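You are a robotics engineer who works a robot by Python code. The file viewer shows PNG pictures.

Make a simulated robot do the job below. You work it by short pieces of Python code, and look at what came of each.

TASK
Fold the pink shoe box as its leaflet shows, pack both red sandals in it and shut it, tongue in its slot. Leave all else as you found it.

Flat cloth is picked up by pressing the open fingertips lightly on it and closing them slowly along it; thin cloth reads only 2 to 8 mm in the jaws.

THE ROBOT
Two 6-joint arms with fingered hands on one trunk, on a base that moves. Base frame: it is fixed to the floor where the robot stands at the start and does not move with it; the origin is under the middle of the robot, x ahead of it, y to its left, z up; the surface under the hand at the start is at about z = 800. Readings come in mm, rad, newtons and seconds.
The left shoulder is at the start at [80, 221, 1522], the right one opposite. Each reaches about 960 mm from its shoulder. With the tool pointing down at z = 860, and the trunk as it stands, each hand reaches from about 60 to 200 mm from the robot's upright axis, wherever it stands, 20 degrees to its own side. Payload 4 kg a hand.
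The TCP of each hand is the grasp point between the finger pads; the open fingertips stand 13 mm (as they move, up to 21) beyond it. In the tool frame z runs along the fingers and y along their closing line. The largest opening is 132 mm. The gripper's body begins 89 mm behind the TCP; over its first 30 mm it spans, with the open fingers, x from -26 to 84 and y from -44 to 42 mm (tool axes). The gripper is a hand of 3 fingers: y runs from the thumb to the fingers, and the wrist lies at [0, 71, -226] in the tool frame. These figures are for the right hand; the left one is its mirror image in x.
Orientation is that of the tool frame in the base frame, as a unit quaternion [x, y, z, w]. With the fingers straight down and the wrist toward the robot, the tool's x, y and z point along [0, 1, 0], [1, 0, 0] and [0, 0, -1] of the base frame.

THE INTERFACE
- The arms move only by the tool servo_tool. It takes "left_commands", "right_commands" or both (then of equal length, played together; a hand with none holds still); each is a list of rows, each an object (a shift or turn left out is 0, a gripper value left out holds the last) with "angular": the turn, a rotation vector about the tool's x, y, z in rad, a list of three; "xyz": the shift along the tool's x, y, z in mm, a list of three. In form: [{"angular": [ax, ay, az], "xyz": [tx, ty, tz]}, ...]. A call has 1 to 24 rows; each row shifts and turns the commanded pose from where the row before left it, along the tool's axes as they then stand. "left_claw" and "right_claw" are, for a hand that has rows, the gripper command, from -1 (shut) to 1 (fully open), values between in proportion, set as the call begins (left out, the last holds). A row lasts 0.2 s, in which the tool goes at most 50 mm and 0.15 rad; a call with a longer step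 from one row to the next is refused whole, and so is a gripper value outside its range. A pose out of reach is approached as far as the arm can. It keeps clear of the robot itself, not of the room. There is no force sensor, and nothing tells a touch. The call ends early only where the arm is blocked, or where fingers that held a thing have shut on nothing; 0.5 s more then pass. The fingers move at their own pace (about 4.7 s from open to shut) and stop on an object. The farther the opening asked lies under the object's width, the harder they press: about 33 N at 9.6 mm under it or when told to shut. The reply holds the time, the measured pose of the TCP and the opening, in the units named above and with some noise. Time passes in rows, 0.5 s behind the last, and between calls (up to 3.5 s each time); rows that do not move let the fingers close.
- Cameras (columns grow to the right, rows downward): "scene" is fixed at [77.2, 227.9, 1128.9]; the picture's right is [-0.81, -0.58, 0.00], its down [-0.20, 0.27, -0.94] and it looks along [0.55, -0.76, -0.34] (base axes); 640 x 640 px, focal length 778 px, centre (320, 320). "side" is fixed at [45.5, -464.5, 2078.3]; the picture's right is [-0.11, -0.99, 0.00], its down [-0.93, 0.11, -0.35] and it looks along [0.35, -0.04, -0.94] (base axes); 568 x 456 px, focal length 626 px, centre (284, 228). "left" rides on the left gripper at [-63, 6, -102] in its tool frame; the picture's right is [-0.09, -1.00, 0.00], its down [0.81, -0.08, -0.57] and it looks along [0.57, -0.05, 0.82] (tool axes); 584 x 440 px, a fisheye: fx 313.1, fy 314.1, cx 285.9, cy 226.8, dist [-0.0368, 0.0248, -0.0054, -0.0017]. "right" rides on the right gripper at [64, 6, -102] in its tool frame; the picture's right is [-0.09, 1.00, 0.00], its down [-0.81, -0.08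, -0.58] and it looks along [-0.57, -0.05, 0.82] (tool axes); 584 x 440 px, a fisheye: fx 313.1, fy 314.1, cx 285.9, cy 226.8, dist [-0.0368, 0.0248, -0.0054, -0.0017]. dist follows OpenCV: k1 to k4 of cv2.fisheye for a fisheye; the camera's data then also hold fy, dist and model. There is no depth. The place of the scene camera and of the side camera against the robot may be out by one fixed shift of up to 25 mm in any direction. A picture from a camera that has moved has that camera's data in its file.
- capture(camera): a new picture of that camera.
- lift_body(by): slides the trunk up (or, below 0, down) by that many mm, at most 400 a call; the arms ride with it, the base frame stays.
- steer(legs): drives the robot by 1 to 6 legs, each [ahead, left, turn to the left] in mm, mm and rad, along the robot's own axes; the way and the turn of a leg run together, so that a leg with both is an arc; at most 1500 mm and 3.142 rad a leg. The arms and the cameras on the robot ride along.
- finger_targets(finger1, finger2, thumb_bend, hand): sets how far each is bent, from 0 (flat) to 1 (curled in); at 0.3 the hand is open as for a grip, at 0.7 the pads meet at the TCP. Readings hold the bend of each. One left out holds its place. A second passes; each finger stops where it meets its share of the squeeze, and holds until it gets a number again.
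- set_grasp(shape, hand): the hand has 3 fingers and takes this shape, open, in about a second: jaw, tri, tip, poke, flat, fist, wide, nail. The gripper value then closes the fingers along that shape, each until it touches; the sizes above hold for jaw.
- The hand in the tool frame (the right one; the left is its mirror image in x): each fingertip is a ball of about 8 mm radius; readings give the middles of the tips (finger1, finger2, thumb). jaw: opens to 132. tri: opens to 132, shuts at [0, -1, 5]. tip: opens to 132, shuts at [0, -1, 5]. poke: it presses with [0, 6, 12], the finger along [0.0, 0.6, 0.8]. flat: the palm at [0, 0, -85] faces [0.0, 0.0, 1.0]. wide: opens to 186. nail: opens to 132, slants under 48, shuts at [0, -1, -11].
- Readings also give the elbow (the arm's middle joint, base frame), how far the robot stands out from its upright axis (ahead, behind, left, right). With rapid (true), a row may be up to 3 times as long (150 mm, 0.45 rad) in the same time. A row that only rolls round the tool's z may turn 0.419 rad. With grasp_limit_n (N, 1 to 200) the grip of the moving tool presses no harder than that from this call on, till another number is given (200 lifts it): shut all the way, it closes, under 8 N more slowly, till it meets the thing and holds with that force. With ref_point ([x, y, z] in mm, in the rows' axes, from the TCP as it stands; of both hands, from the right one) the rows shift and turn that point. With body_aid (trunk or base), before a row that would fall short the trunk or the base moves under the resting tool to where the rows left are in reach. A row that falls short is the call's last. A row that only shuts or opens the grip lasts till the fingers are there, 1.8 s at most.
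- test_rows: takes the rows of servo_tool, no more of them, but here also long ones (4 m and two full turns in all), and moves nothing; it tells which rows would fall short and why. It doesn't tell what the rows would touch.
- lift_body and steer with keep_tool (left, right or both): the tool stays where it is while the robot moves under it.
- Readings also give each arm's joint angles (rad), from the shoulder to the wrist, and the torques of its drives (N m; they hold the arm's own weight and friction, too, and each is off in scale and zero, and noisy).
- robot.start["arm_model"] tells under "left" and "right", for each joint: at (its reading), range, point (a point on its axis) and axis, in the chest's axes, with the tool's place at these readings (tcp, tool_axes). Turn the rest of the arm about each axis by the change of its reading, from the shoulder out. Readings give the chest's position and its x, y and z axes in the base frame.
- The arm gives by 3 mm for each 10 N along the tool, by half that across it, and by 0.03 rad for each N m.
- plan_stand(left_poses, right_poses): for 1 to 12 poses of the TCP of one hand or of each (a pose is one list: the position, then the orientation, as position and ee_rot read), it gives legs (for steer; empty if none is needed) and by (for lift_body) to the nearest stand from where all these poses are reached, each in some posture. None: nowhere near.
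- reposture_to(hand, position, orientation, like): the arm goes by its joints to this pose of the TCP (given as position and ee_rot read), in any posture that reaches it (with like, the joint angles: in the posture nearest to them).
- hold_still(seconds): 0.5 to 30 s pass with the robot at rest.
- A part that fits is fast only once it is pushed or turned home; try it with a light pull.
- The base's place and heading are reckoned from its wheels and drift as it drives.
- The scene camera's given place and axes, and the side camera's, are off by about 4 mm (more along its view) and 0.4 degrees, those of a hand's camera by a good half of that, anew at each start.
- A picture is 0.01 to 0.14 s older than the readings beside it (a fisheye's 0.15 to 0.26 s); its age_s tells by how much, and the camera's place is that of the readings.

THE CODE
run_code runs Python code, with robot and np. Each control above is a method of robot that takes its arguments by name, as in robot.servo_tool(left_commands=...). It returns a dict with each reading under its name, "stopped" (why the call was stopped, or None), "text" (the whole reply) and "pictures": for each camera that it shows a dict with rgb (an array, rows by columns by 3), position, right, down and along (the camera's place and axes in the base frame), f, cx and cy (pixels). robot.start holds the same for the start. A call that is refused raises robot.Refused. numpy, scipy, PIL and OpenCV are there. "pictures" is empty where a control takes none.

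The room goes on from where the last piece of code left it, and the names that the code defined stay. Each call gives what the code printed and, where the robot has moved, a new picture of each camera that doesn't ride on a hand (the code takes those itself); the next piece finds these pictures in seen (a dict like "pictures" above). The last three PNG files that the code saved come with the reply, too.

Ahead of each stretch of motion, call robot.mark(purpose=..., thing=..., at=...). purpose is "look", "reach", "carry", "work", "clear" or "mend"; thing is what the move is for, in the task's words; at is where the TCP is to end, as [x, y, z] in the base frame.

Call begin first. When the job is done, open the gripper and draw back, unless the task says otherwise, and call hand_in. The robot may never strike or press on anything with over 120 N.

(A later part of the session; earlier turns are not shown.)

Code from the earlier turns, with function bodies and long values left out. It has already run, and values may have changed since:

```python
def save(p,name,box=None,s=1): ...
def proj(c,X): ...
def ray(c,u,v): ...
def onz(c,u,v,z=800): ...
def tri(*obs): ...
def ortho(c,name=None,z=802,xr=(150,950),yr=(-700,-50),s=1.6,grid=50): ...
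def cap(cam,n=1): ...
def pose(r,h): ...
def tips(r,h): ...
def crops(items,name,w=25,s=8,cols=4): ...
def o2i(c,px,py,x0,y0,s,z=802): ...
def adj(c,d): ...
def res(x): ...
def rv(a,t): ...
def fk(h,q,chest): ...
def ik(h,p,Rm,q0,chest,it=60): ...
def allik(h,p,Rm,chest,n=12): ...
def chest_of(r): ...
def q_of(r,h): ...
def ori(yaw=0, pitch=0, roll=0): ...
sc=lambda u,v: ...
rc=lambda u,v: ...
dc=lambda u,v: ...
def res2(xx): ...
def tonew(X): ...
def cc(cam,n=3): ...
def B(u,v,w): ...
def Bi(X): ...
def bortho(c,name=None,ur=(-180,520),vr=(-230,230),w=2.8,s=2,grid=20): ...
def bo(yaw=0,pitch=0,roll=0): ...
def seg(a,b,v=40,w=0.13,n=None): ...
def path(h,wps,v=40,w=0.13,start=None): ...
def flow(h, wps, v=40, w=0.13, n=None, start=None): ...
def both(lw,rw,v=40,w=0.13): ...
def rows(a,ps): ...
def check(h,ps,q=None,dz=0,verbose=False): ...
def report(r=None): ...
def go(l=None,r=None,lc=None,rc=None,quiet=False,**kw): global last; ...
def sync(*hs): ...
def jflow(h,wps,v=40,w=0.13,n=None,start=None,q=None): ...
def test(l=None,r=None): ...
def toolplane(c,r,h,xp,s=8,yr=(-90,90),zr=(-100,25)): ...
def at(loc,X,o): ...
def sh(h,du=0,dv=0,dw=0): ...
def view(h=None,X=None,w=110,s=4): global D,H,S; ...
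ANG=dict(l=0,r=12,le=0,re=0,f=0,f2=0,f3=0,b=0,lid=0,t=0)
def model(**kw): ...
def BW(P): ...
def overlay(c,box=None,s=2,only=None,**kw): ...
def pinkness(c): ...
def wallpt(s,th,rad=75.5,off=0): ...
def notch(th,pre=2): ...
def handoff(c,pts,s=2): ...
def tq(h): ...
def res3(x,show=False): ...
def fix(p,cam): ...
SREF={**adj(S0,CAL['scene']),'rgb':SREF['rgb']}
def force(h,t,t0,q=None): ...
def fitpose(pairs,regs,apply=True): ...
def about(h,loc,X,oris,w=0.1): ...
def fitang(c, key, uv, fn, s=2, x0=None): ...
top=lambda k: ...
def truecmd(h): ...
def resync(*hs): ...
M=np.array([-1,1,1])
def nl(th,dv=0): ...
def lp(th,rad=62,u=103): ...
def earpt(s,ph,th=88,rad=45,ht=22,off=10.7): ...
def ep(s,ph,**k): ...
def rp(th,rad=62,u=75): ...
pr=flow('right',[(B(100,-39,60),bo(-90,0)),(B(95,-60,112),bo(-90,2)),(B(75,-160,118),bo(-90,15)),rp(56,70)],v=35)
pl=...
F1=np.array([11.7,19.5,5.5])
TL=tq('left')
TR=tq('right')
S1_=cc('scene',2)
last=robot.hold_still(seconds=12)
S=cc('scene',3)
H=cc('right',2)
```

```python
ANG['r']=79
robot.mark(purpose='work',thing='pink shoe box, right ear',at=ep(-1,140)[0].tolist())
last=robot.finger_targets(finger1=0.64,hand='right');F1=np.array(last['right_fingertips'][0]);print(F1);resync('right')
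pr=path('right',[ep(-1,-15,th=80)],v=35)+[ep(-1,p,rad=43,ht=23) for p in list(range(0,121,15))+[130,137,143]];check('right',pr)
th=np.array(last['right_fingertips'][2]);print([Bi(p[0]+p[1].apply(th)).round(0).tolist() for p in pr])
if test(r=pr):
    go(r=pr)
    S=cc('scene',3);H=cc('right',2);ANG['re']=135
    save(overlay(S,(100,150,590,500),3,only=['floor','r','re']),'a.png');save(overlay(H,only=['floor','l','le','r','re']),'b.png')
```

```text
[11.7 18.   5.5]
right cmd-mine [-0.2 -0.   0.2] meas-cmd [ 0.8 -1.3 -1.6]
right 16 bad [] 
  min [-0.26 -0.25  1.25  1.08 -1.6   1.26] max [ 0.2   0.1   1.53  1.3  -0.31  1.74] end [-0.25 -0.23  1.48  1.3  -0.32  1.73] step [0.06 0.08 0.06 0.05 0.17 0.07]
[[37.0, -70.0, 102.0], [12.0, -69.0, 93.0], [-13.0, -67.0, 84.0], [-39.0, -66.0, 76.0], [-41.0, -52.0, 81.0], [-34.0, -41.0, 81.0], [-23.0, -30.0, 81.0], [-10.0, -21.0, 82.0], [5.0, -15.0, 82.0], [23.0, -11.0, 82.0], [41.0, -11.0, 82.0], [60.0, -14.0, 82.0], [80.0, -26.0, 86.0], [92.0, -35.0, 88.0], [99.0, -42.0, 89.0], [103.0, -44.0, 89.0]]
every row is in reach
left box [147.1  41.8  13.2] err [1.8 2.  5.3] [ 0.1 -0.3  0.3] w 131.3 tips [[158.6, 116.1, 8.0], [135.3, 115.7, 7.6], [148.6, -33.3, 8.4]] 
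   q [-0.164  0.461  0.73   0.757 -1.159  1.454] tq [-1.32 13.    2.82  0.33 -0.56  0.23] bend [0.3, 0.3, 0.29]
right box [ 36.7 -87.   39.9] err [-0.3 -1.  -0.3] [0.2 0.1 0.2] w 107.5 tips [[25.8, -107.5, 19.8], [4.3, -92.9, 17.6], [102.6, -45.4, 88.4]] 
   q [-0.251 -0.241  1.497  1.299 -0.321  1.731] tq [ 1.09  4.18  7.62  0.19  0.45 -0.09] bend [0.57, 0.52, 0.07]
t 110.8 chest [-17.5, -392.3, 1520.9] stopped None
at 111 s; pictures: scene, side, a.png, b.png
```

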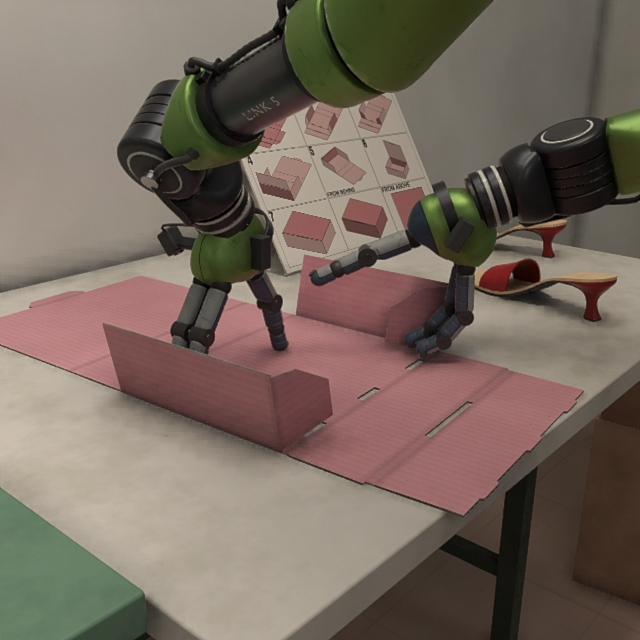

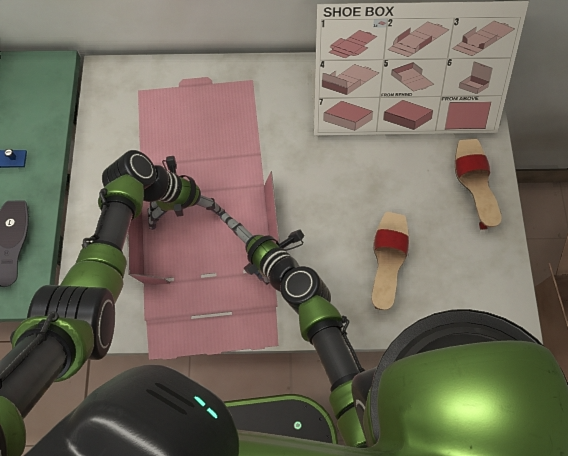

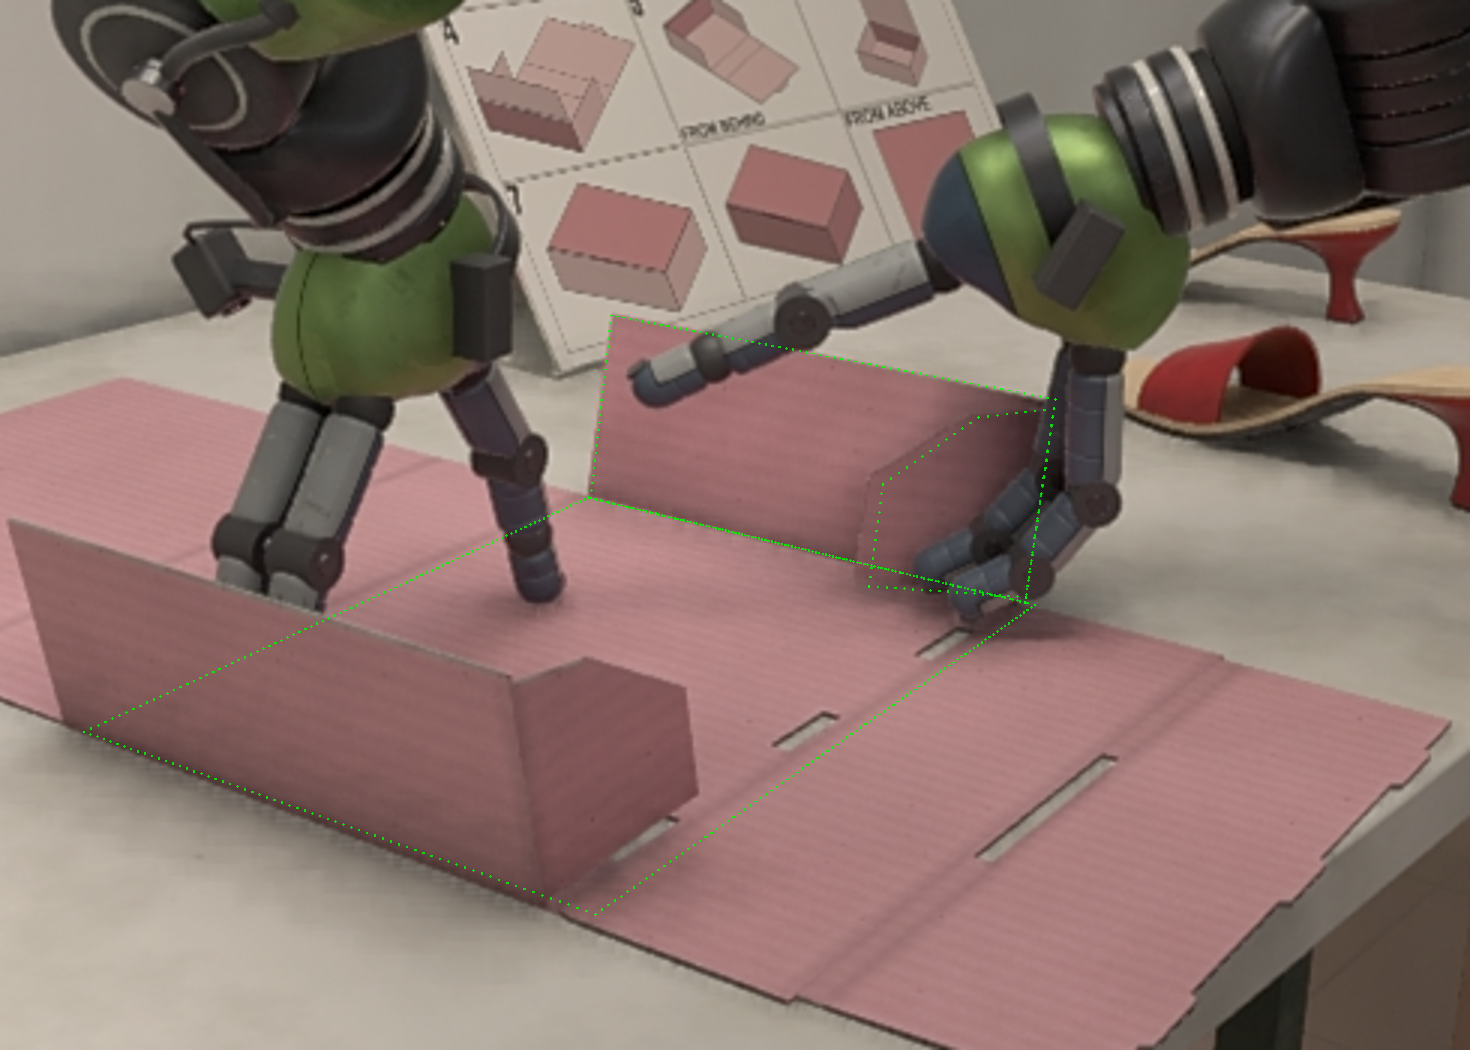

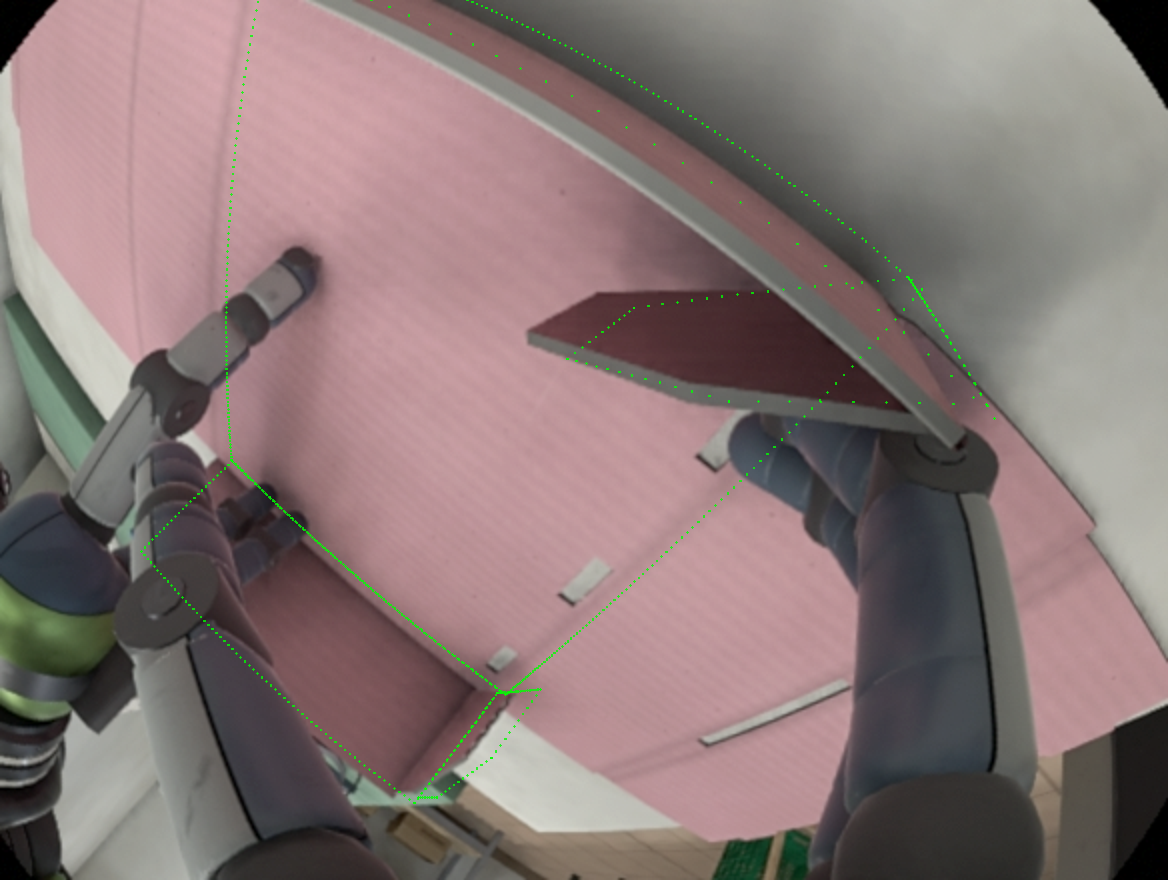

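```python
fitpose([(S,SREF)],[((-10,25),(-60,30)),((-170,-60),(-150,150))]);fitpose([(S,SREF)],[((-10,25),(-60,30)),((-170,-60),(-150,150))])
save(overlay(H,only=['floor','l','le','r','re']),'c.png')
last=robot.hold_still(seconds=8)
robot.mark(purpose='clear',thing='pink shoe box, right ear',at=ep(-1,60)[0].tolist())
go(r=[at(F1,B(*earpt(-1,p,rad=47,ht=25)),bo(-y,24,0)) for p,y in((128,143),(110,136),(92,129),(76,122),(60,115))])
S=cc('scene',4);H=cc('right',2);D=cc('side',4);ANG['re']=80
fitpose([(S,SREF)],[((-10,25),(-60,30)),((-170,-70),(-150,150))])
save(overlay(S,(100,200,640,550),3),'a.png');save(overlay(H),'b.png')
```

```text
pose [ 419.72 -363.53   -0.7 ] moved [ 4.18  6.42 -2.88] rms 0.0118
pose [ 419.71 -363.52   -0.71] moved [-0.01  0.01 -0.  ] rms 0.0118
left box [141.2  39.1  13.1] err [1.3 1.6 5.2] [ 0.1 -0.2  0.2] w 131.8 tips [[150.7, 113.8, 7.9], [127.4, 112.7, 7.5], [144.7, -35.9, 8.3]] 
   q [-0.166  0.461  0.73   0.756 -1.159  1.456] tq [-0.46 13.7   3.53  0.13 -0.17  0.13] bend [0.3, 0.3, 0.3]
right box [-33.4 -85.3  42.2] err [-0.  -1.1  0.9] [-0.1 -0.3  0.3] w 87.0 tips [[-22.5, -90.9, 26.6], [-57.8, -109.4, 21.9], [0.1, -11.4, 85.2]] 
   q [-0.096 -0.262  1.555  1.206 -0.97   1.525] tq [0.72 3.18 6.63 0.66 0.02 0.12] bend [0.66, 0.52, 0.07]
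t 120.5 chest [-17.4, -392.7, 1520.9] stopped None
pose [ 419.7 -363.6   -0.7] moved [-0.01 -0.08  0.  ] rms 0.0123
at 121 s; pictures: scene, side, c.png, a.png, b.png
```

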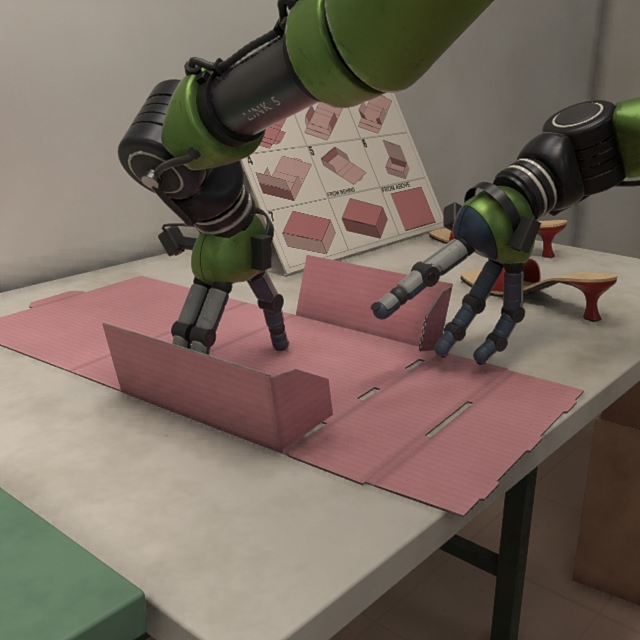

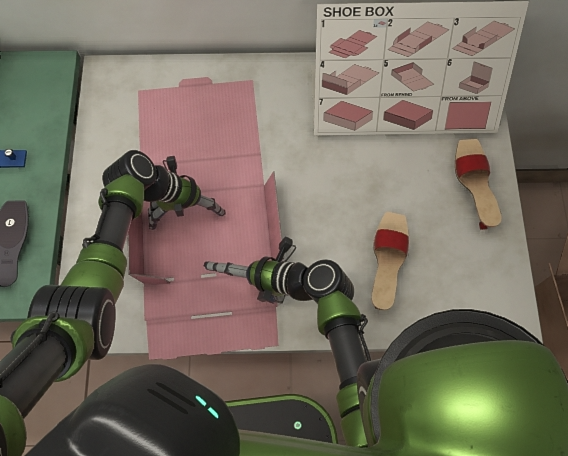

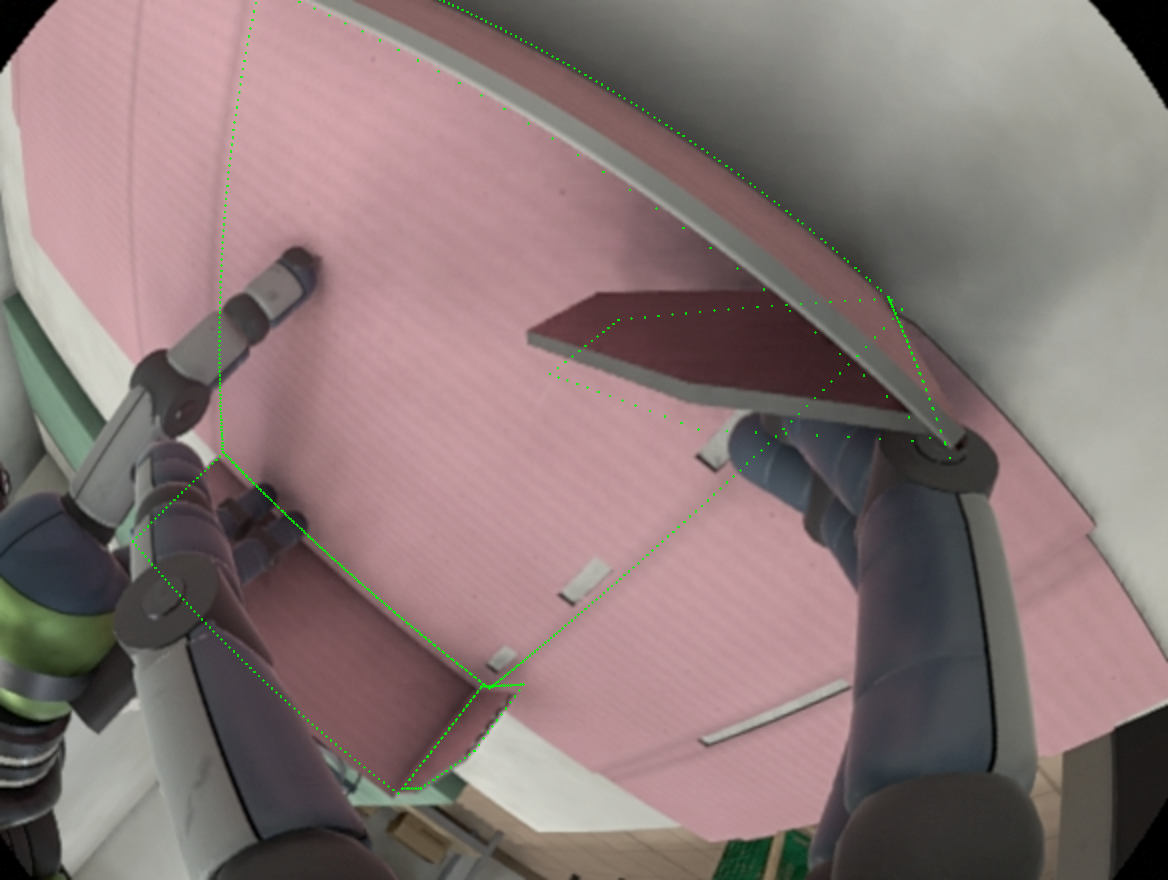

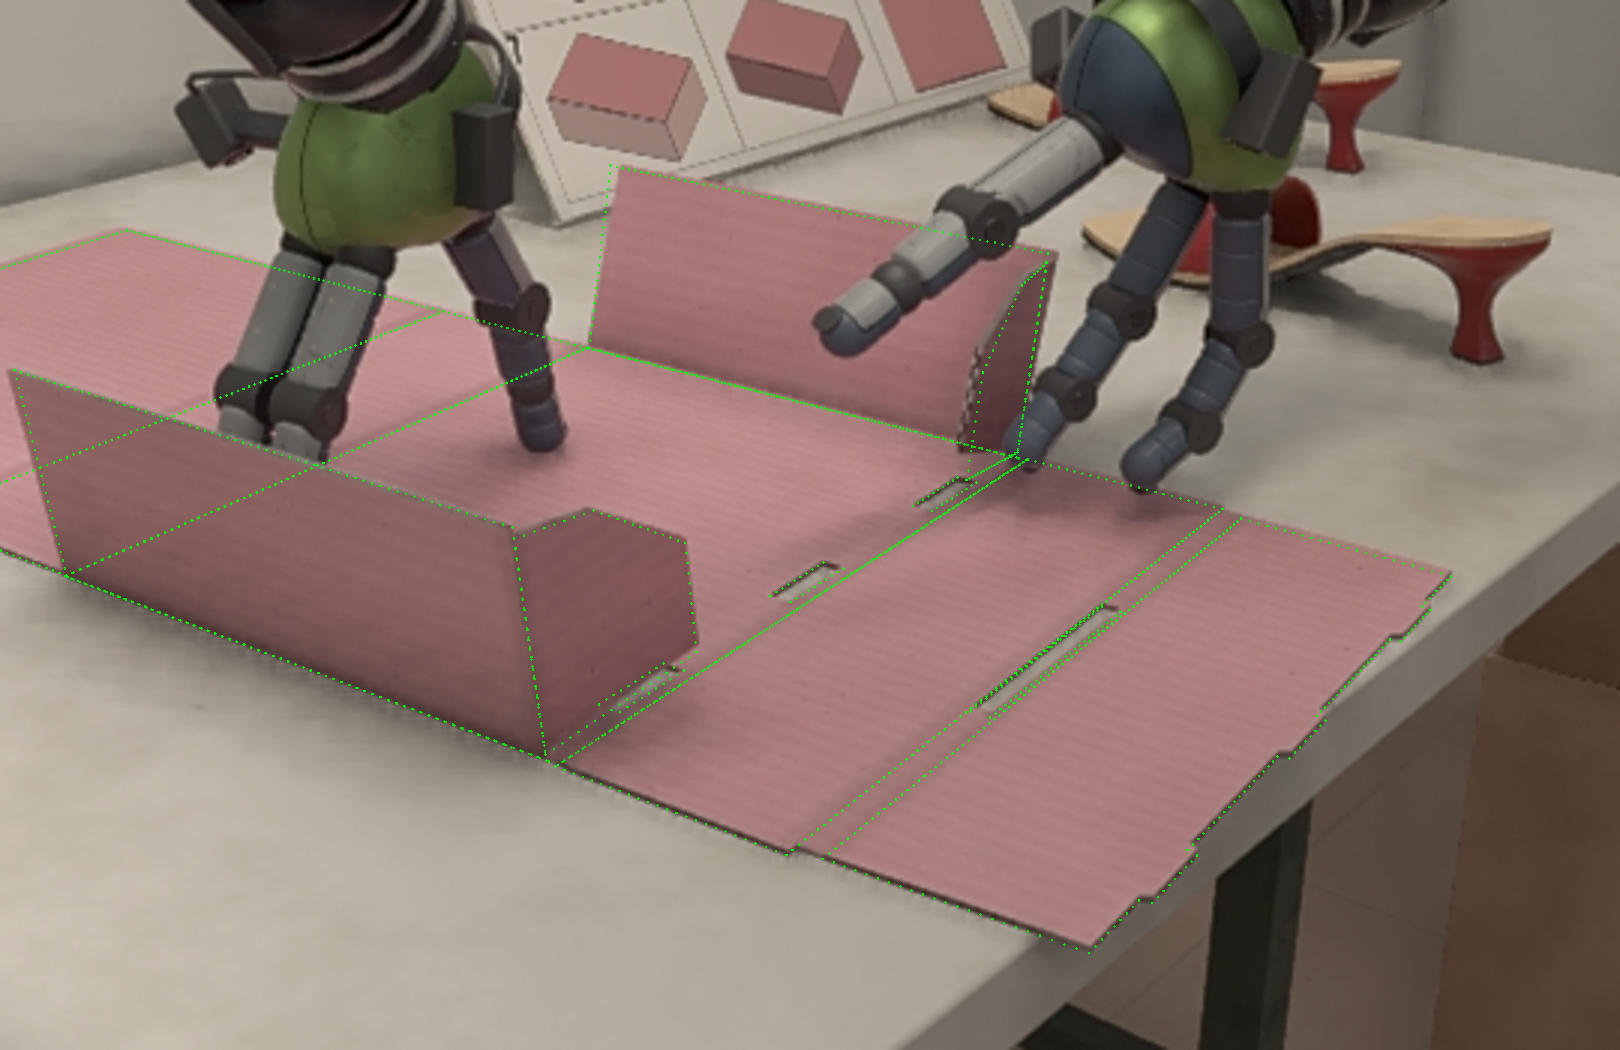

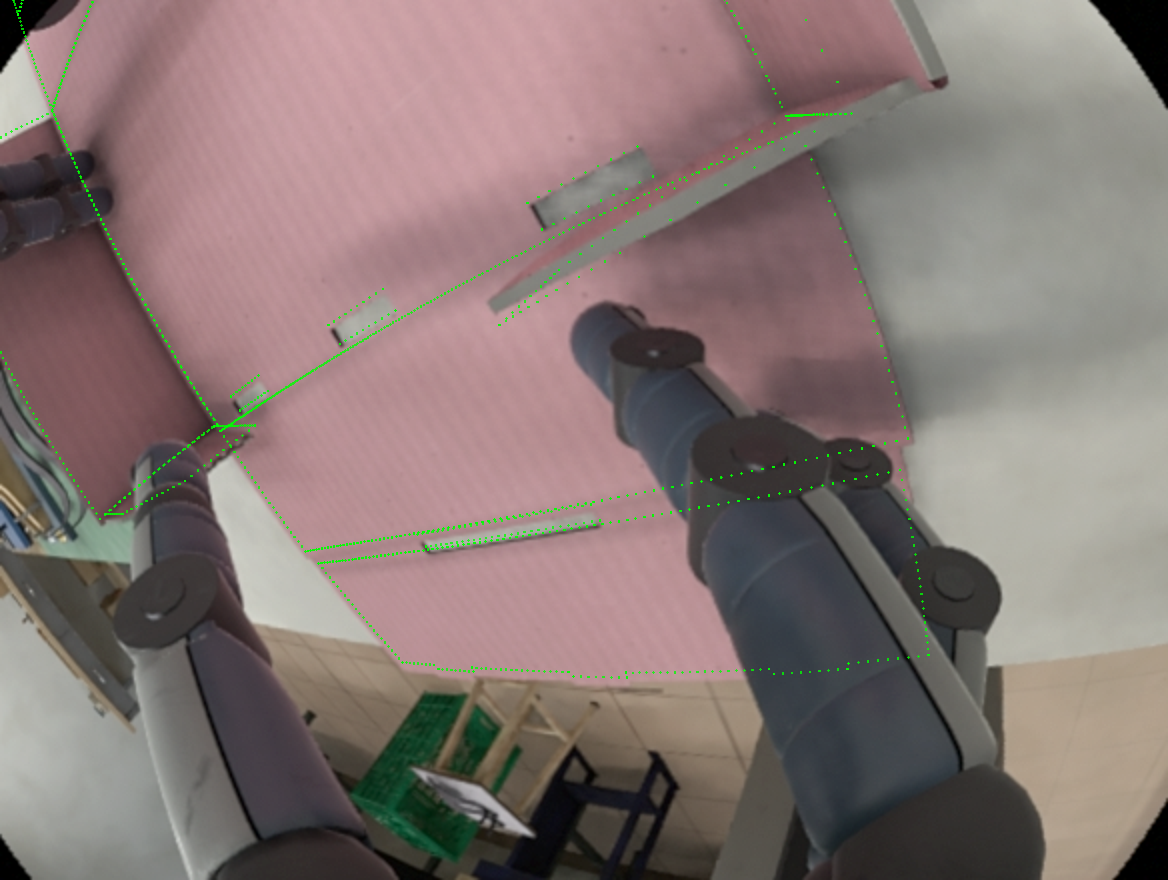

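```python
ANG['re']=83;ANG['r']=77
E=[Bi(onz(S,*p,800)) for p in((100+1040/3,200+935/3),(100+890/3,200+1035/3),(100+1480/3,200+560/3),(100+1600/3,200+462/3))];print(np.round(E,1))
print([Bi(onz(D,*p,800)).round(1) for p in((100,352.5),(140,352),(290,349),(420,347))])
def jaw(w): return np.array([0,w/2+8,np.interp(w,[0,30,66,100,132],[5,10,12.5,11,5])])
def fp(u,w,pitch,op=132,v=45): return at(jaw(op),B(u,v,w),bo(0,pitch))
resync('left','right')
pr=jflow('right',[(B(-80,-60,85),bo(-90,5)),(B(-170,0,70),bo(-25,-30)),fp(-195,30,-45),fp(-198,-18,-45)],v=35)
for p in pr: print(Bi(p[0]+p[1].apply([[0,74,5],[0,-75,4],[0,71,-226]])).round(0).tolist())
q=check('right',pr);test(r=pr)
arc=[fp(-151,-17,-45),fp(-149,18,-45),fp(-127,59,-42,110),fp(-65,112,-35,80),fp(0,127,-30,60),fp(41,115,-24,60),fp(62,79,-17,60),fp(60,58,-12,54),fp(39,46,-10,34),fp(18,46,-10,13)]
check('right',arc,q,verbose=True)
crops([(S,B(-150,131,0)),(D,B(-150,131,0))],'a.png',w=50,s=8,cols=2)
```

```text
[[-143.3  129.9    0. ]
 [-134.3  185.7    0. ]
 [-160.  -151.9    0. ]
 [-168.  -264.1    0. ]]
[array([-131.8,  229.7,    0. ]), array([-139.4,  149.1,    0. ]), array([-165.8, -153.8,    0. ]), array([-189.9, -417.1,    0. ])]
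left cmd-mine [-0.7  0.2  0.9] meas-cmd [2.  1.3 4.3]
right cmd-mine [-0.3 -0.5  0.1] meas-cmd [ 0.2 -0.6  0.9]
[[-64.0, -137.0, 27.0], [-19.0, -6.0, 81.0], [-89.0, -213.0, 244.0]]
[[-68.0, -134.0, 47.0], [-36.0, 5.0, 91.0], [-81.0, -196.0, 270.0]]
[[-72.0, -133.0, 64.0], [-53.0, 12.0, 96.0], [-77.0, -178.0, 290.0]]
[[-78.0, -133.0, 73.0], [-72.0, 15.0, 92.0], [-78.0, -159.0, 302.0]]
[[-83.0, -133.0, 74.0], [-91.0, 15.0, 81.0], [-83.0, -140.0, 305.0]]
[[-86.0, -131.0, 75.0], [-108.0, 16.0, 71.0], [-89.0, -122.0, 305.0]]
[[-87.0, -127.0, 76.0], [-125.0, 16.0, 63.0], [-97.0, -104.0, 306.0]]
[[-88.0, -121.0, 78.0], [-141.0, 17.0, 56.0], [-107.0, -87.0, 306.0]]
[[-88.0, -113.0, 81.0], [-155.0, 17.0, 50.0], [-118.0, -70.0, 306.0]]
[[-89.0, -103.0, 83.0], [-169.0, 17.0, 45.0], [-130.0, -53.0, 305.0]]
[[-90.0, -91.0, 86.0], [-182.0, 18.0, 41.0], [-144.0, -37.0, 305.0]]
[[-93.0, -77.0, 90.0], [-194.0, 18.0, 37.0], [-160.0, -22.0, 304.0]]
[[-97.0, -61.0, 94.0], [-206.0, 20.0, 34.0], [-177.0, -6.0, 303.0]]
[[-103.0, -44.0, 98.0], [-218.0, 23.0, 31.0], [-198.0, 9.0, 302.0]]
[[-112.0, -23.0, 104.0], [-230.0, 28.0, 28.0], [-223.0, 26.0, 301.0]]
[[-128.0, -1.0, 102.0], [-245.0, 36.0, 18.0], [-255.0, 40.0, 290.0]]
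[[-148.0, 20.0, 92.0], [-263.0, 43.0, -0.0], [-291.0, 50.0, 271.0]]
[[-171.0, 37.0, 73.0], [-282.0, 48.0, -26.0], [-327.0, 53.0, 243.0]]
[[-190.0, 46.0, 47.0], [-297.0, 48.0, -56.0], [-354.0, 49.0, 210.0]]
[[-196.0, 44.0, 16.0], [-302.0, 44.0, -89.0], [-362.0, 44.0, 177.0]]
[[-198.0, 45.0, -18.0], [-304.0, 45.0, -123.0], [-363.0, 45.0, 143.0]]
right 21 bad [] 
  min [-1.58 -0.25  1.11 -0.1  -1.56  1.52] max [-0.13 -0.06  1.77  1.1  -1.06  1.8 ] end [-1.58 -0.06  1.11 -0.1  -1.06  1.63] step [0.12 0.06 0.18 0.11 0.12 0.08]
every row is in reach
right 10 bad [] 
  min [-1.42 -0.16  1.02 -0.1  -1.85  0.64] max [-0.62  0.37  1.71  0.32 -1.05  1.48] end [-0.64  0.34  1.06  0.32 -1.82  0.66] step [0.27 0.14 0.25 0.11 0.3  0.27]
[[-1.42 -0.05  1.11 -0.1  -1.05  1.48]
 [-1.41 -0.11  1.29 -0.09 -1.17  1.46]
 [-1.3  -0.16  1.52 -0.03 -1.36  1.31]
 [-1.03 -0.1   1.71  0.08 -1.65  1.04]
 [-0.83  0.05  1.64  0.13 -1.8   0.85]
 [-0.72  0.17  1.47  0.19 -1.85  0.76]
 [-0.65  0.29  1.22  0.25 -1.83  0.68]
 [-0.62  0.36  1.06  0.29 -1.82  0.65]
 [-0.63  0.37  1.02  0.31 -1.81  0.64]
 [-0.64  0.34  1.06  0.32 -1.82  0.66]]
at 121 s; pictures: scene, side, a.png
```

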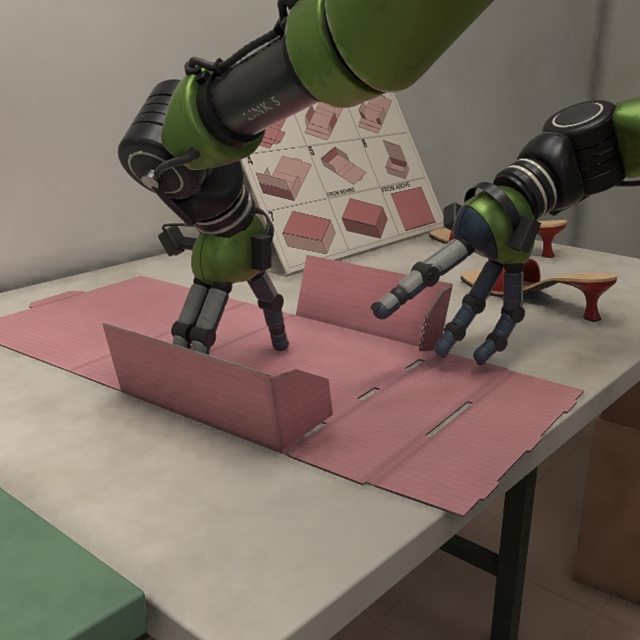

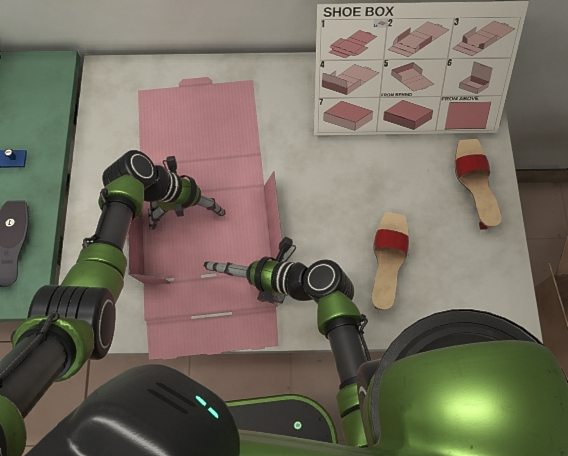

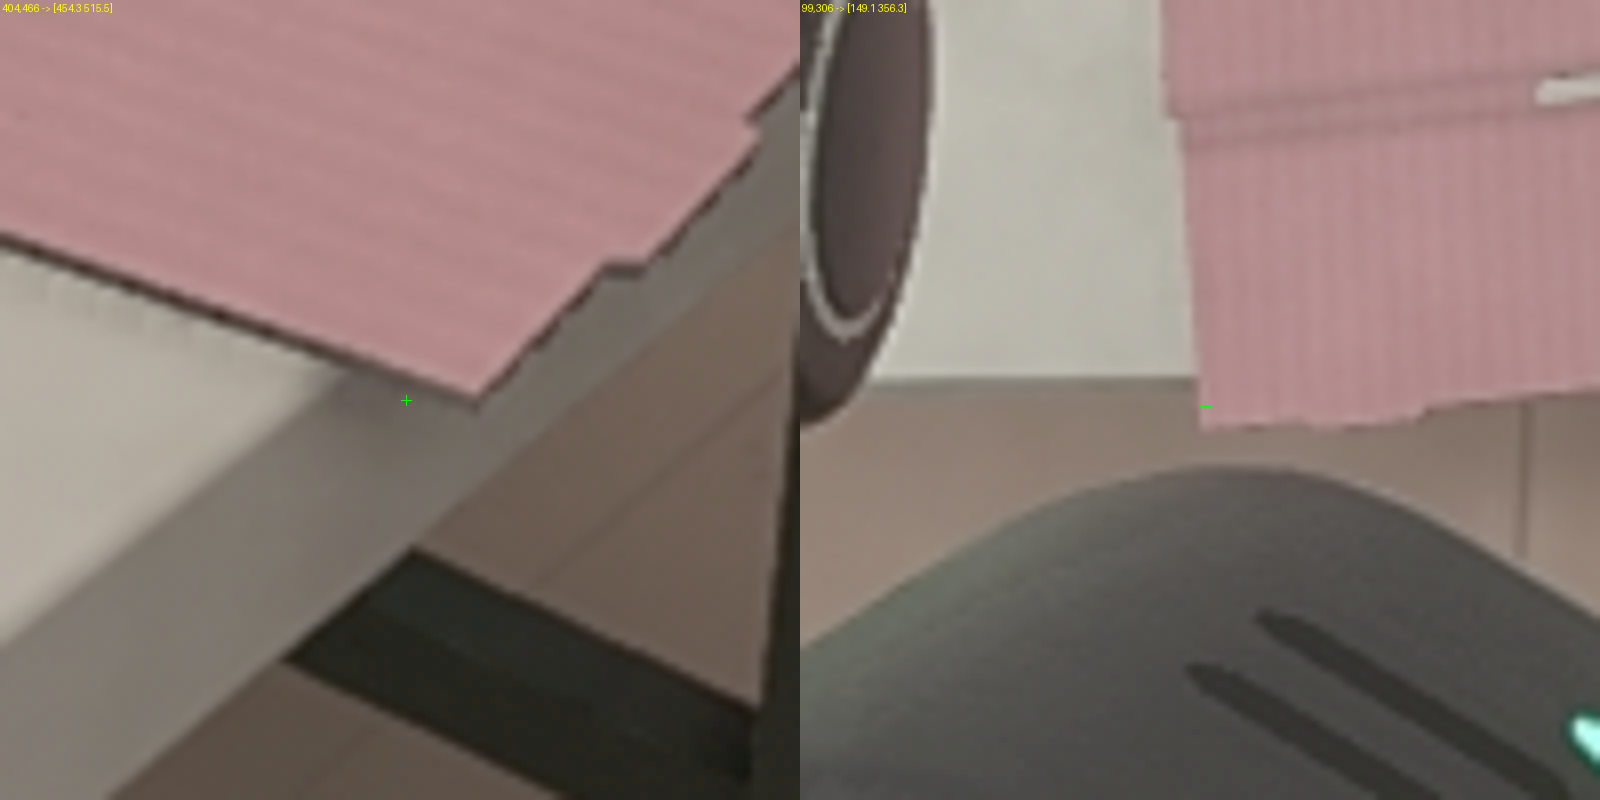

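```python
pr=jflow('right',[(B(-80,-60,80),bo(-90,5)),(B(-165,25,60),bo(-25,-30)),fp(-180,30,-45,v=92),fp(-181,-17,-45,v=93)],v=40,w=.14)
for p in pr[::2]: print(Bi(p[0]+p[1].apply([[0,74,5],[0,-75,4],[0,71,-226]])).round(0).tolist())
q=check('right',pr)
if test(r=pr):
    robot.mark(purpose='reach',thing='pink shoe box, front wall',at=pr[-1][0].tolist())
    go(r=pr[:2],quiet=True);last=robot.set_grasp(shape='jaw',hand='right')
    go([sh('left',0,0,-1.5)],pr[2:],rc=132);resync('right')
    view('right',B(-160,90,0),w=70,s=6);save(overlay(H),'a.png')
```

```text
[[-66.0, -137.0, 27.0], [-22.0, -5.0, 80.0], [-89.0, -211.0, 244.0]]
[[-76.0, -134.0, 61.0], [-60.0, 12.0, 90.0], [-79.0, -173.0, 289.0]]
[[-82.0, -131.0, 70.0], [-96.0, 17.0, 73.0], [-84.0, -130.0, 301.0]]
[[-82.0, -116.0, 74.0], [-130.0, 23.0, 56.0], [-99.0, -87.0, 302.0]]
[[-82.0, -92.0, 79.0], [-160.0, 30.0, 42.0], [-123.0, -45.0, 301.0]]
[[-87.0, -58.0, 84.0], [-188.0, 37.0, 31.0], [-154.0, -5.0, 298.0]]
[[-99.0, -16.0, 90.0], [-215.0, 47.0, 22.0], [-197.0, 36.0, 293.0]]
[[-128.0, 36.0, 88.0], [-245.0, 67.0, 0.0], [-262.0, 75.0, 272.0]]
[[-172.0, 85.0, 51.0], [-280.0, 89.0, -51.0], [-334.0, 91.0, 216.0]]
[[-181.0, 93.0, -17.0], [-287.0, 93.0, -122.0], [-346.0, 93.0, 144.0]]
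right 19 bad [] 
  min [-1.53 -0.25  0.95 -0.1  -1.53  1.54] max [-0.14  0.08  1.76  1.09 -1.03  1.8 ] end [-1.53  0.08  0.95 -0.1  -1.03  1.58] step [0.12 0.07 0.19 0.12 0.13 0.09]
every row is in reach
left box [141.5  39.4  12.8] err [2.3 1.5 5.5] [ 0.2 -0.1  0.3] w 131.1 tips [[150.9, 114.1, 7.7], [127.6, 113.0, 7.4], [143.4, -35.4, 8.6]] 
   q [-0.166  0.471  0.712  0.756 -1.154  1.452] tq [ 0.01 14.47  3.45 -0.44  0.56  0.03] bend [0.3, 0.3, 0.3]
right box [-236.    91.   -66.8] err [ 0.8 -2.  -1. ] [-0.  -0.2  0.2] w 131.4 tips [[-179.7, 103.3, -18.2], [-180.5, 79.2, -18.6], [-285.8, 91.3, -123.2]] 
   q [-1.531  0.086  0.948 -0.105 -1.031  1.588] tq [ 0.38  7.37  5.56 -0.17  0.05  0.02] bend [0.3, 0.3, 0.31]
t 126.6 chest [-20.0, -392.4, 1522.8] stopped None
right cmd-mine [-0.9 -2.1 -1. ] meas-cmd [ 1.7  0.1 -0.1]
at 127 s; pictures: scene, side, b.png, a.png
```

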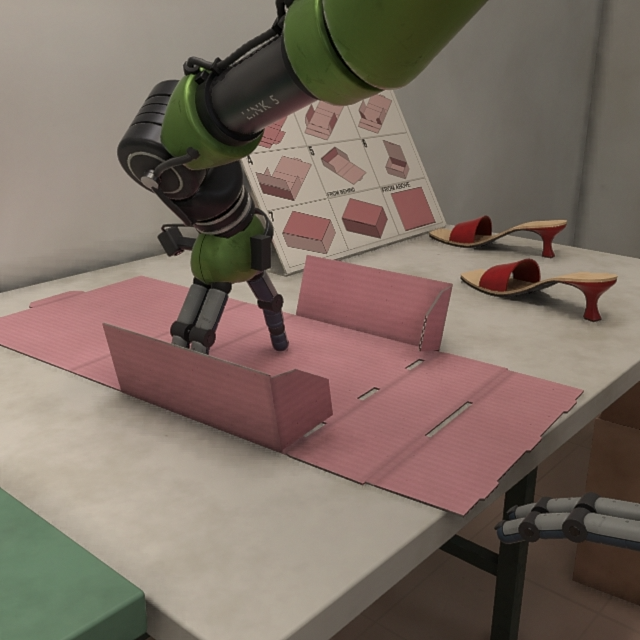

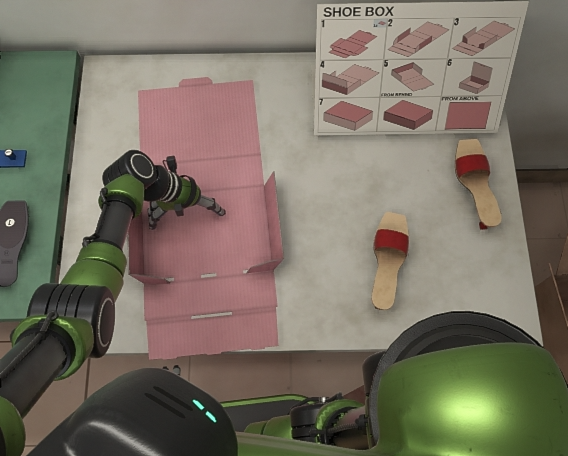

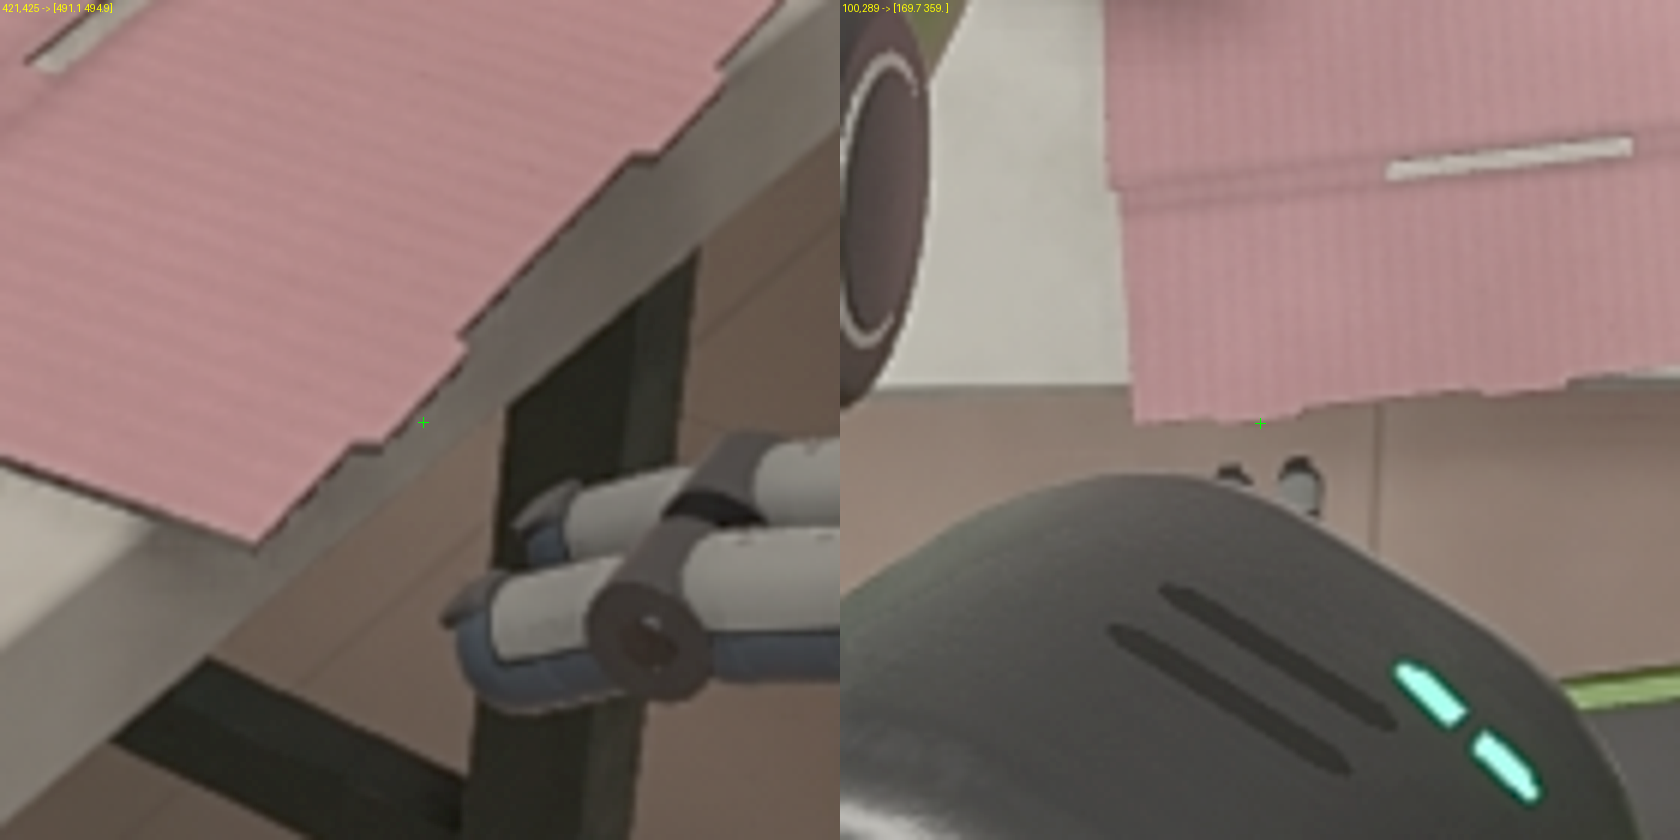

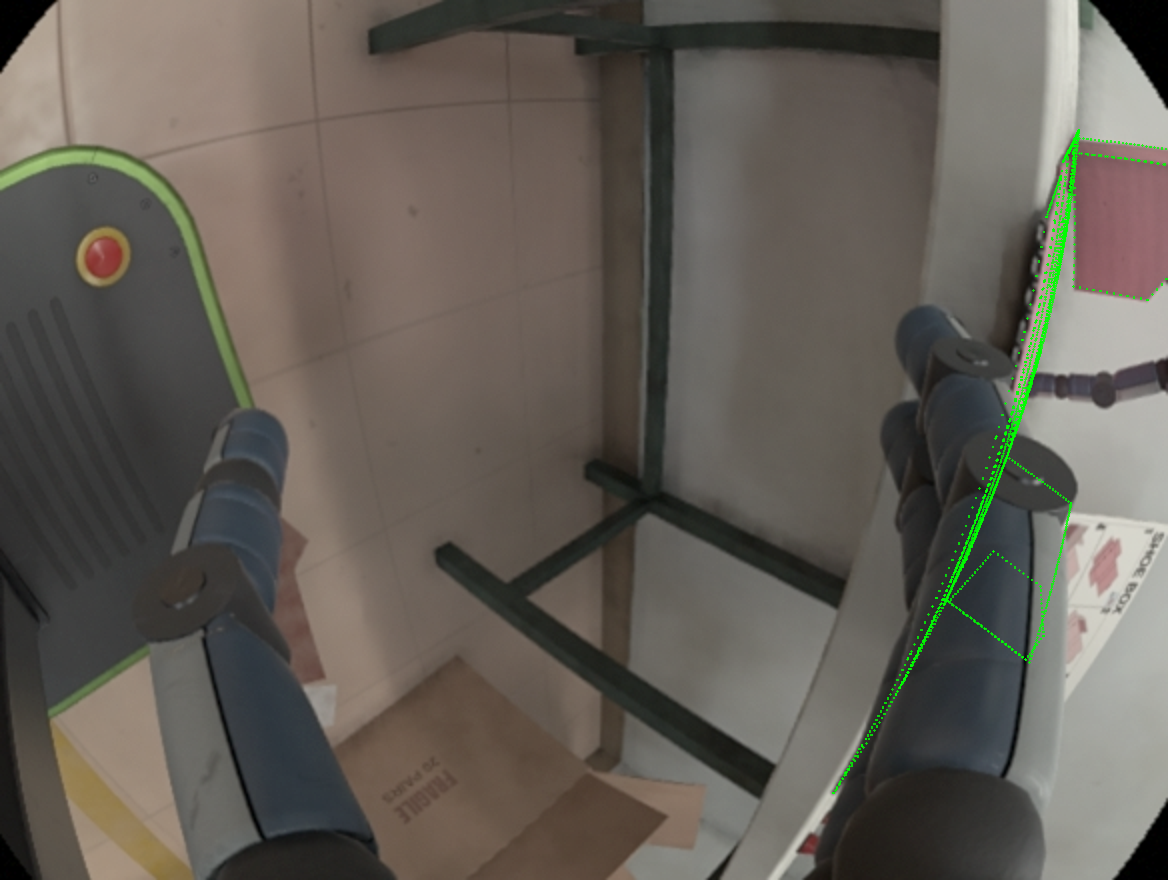

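```python
def pol(a,rad): return -rad*np.cos(np.radians(a)),2+rad*np.sin(np.radians(a))
pr=[fp(-170,-18,-45,v=92),fp(-161.5,-17,-45,v=92),fp(-161.5,-8,-45,v=92),fp(-161,3,-45,v=92),fp(-156,14,-45,v=92),fp(*pol(10,151),-45,v=92),fp(*pol(17,147),-45,v=91),fp(*pol(25,142),-45,v=88),fp(*pol(32,138),-44,v=80)]
robot.mark(purpose='work',thing='pink shoe box, front wall',at=fp(0,127,-30,60,v=0)[0].tolist())
go(r=pr)
S=cc('scene',3);H=cc('right',2);ANG.update(f=30,f2=10,f3=8)
save(overlay(S,(100,200,640,550),3,only=['floor','f','f2','f3','l','le']),'a.png');save(overlay(H,only=['floor','f','f2','f3','l','le']),'b.png')
```

```text
left box [141.6  39.3  12.8] err [2.4 1.4 5.5] [ 0.2 -0.2  0.3] w 131.7 tips [[151.0, 114.0, 7.7], [127.7, 112.9, 7.3], [143.5, -35.5, 8.6]] 
   q [-0.166  0.469  0.714  0.757 -1.154  1.45 ] tq [-0.83 13.67  3.27 -0.64  0.77  0.1 ] bend [0.3, 0.3, 0.3]
right box [-174.8   81.3   28.7] err [-1.   1.3  1.4] [0.2 0.1 0.5] w 130.6 tips [[-119.2, 93.7, 75.9], [-118.4, 69.9, 75.2], [-225.8, 81.5, -26.6]] 
   q [-1.335 -0.065  1.436 -0.07  -1.354  1.349] tq [ 0.41  6.62  7.22 -0.82  0.15  0.24] bend [0.3, 0.31, 0.31]
t 129.0 chest [-19.9, -392.4, 1522.7] stopped None
at 129 s; pictures: scene, side, a.png, b.png
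```

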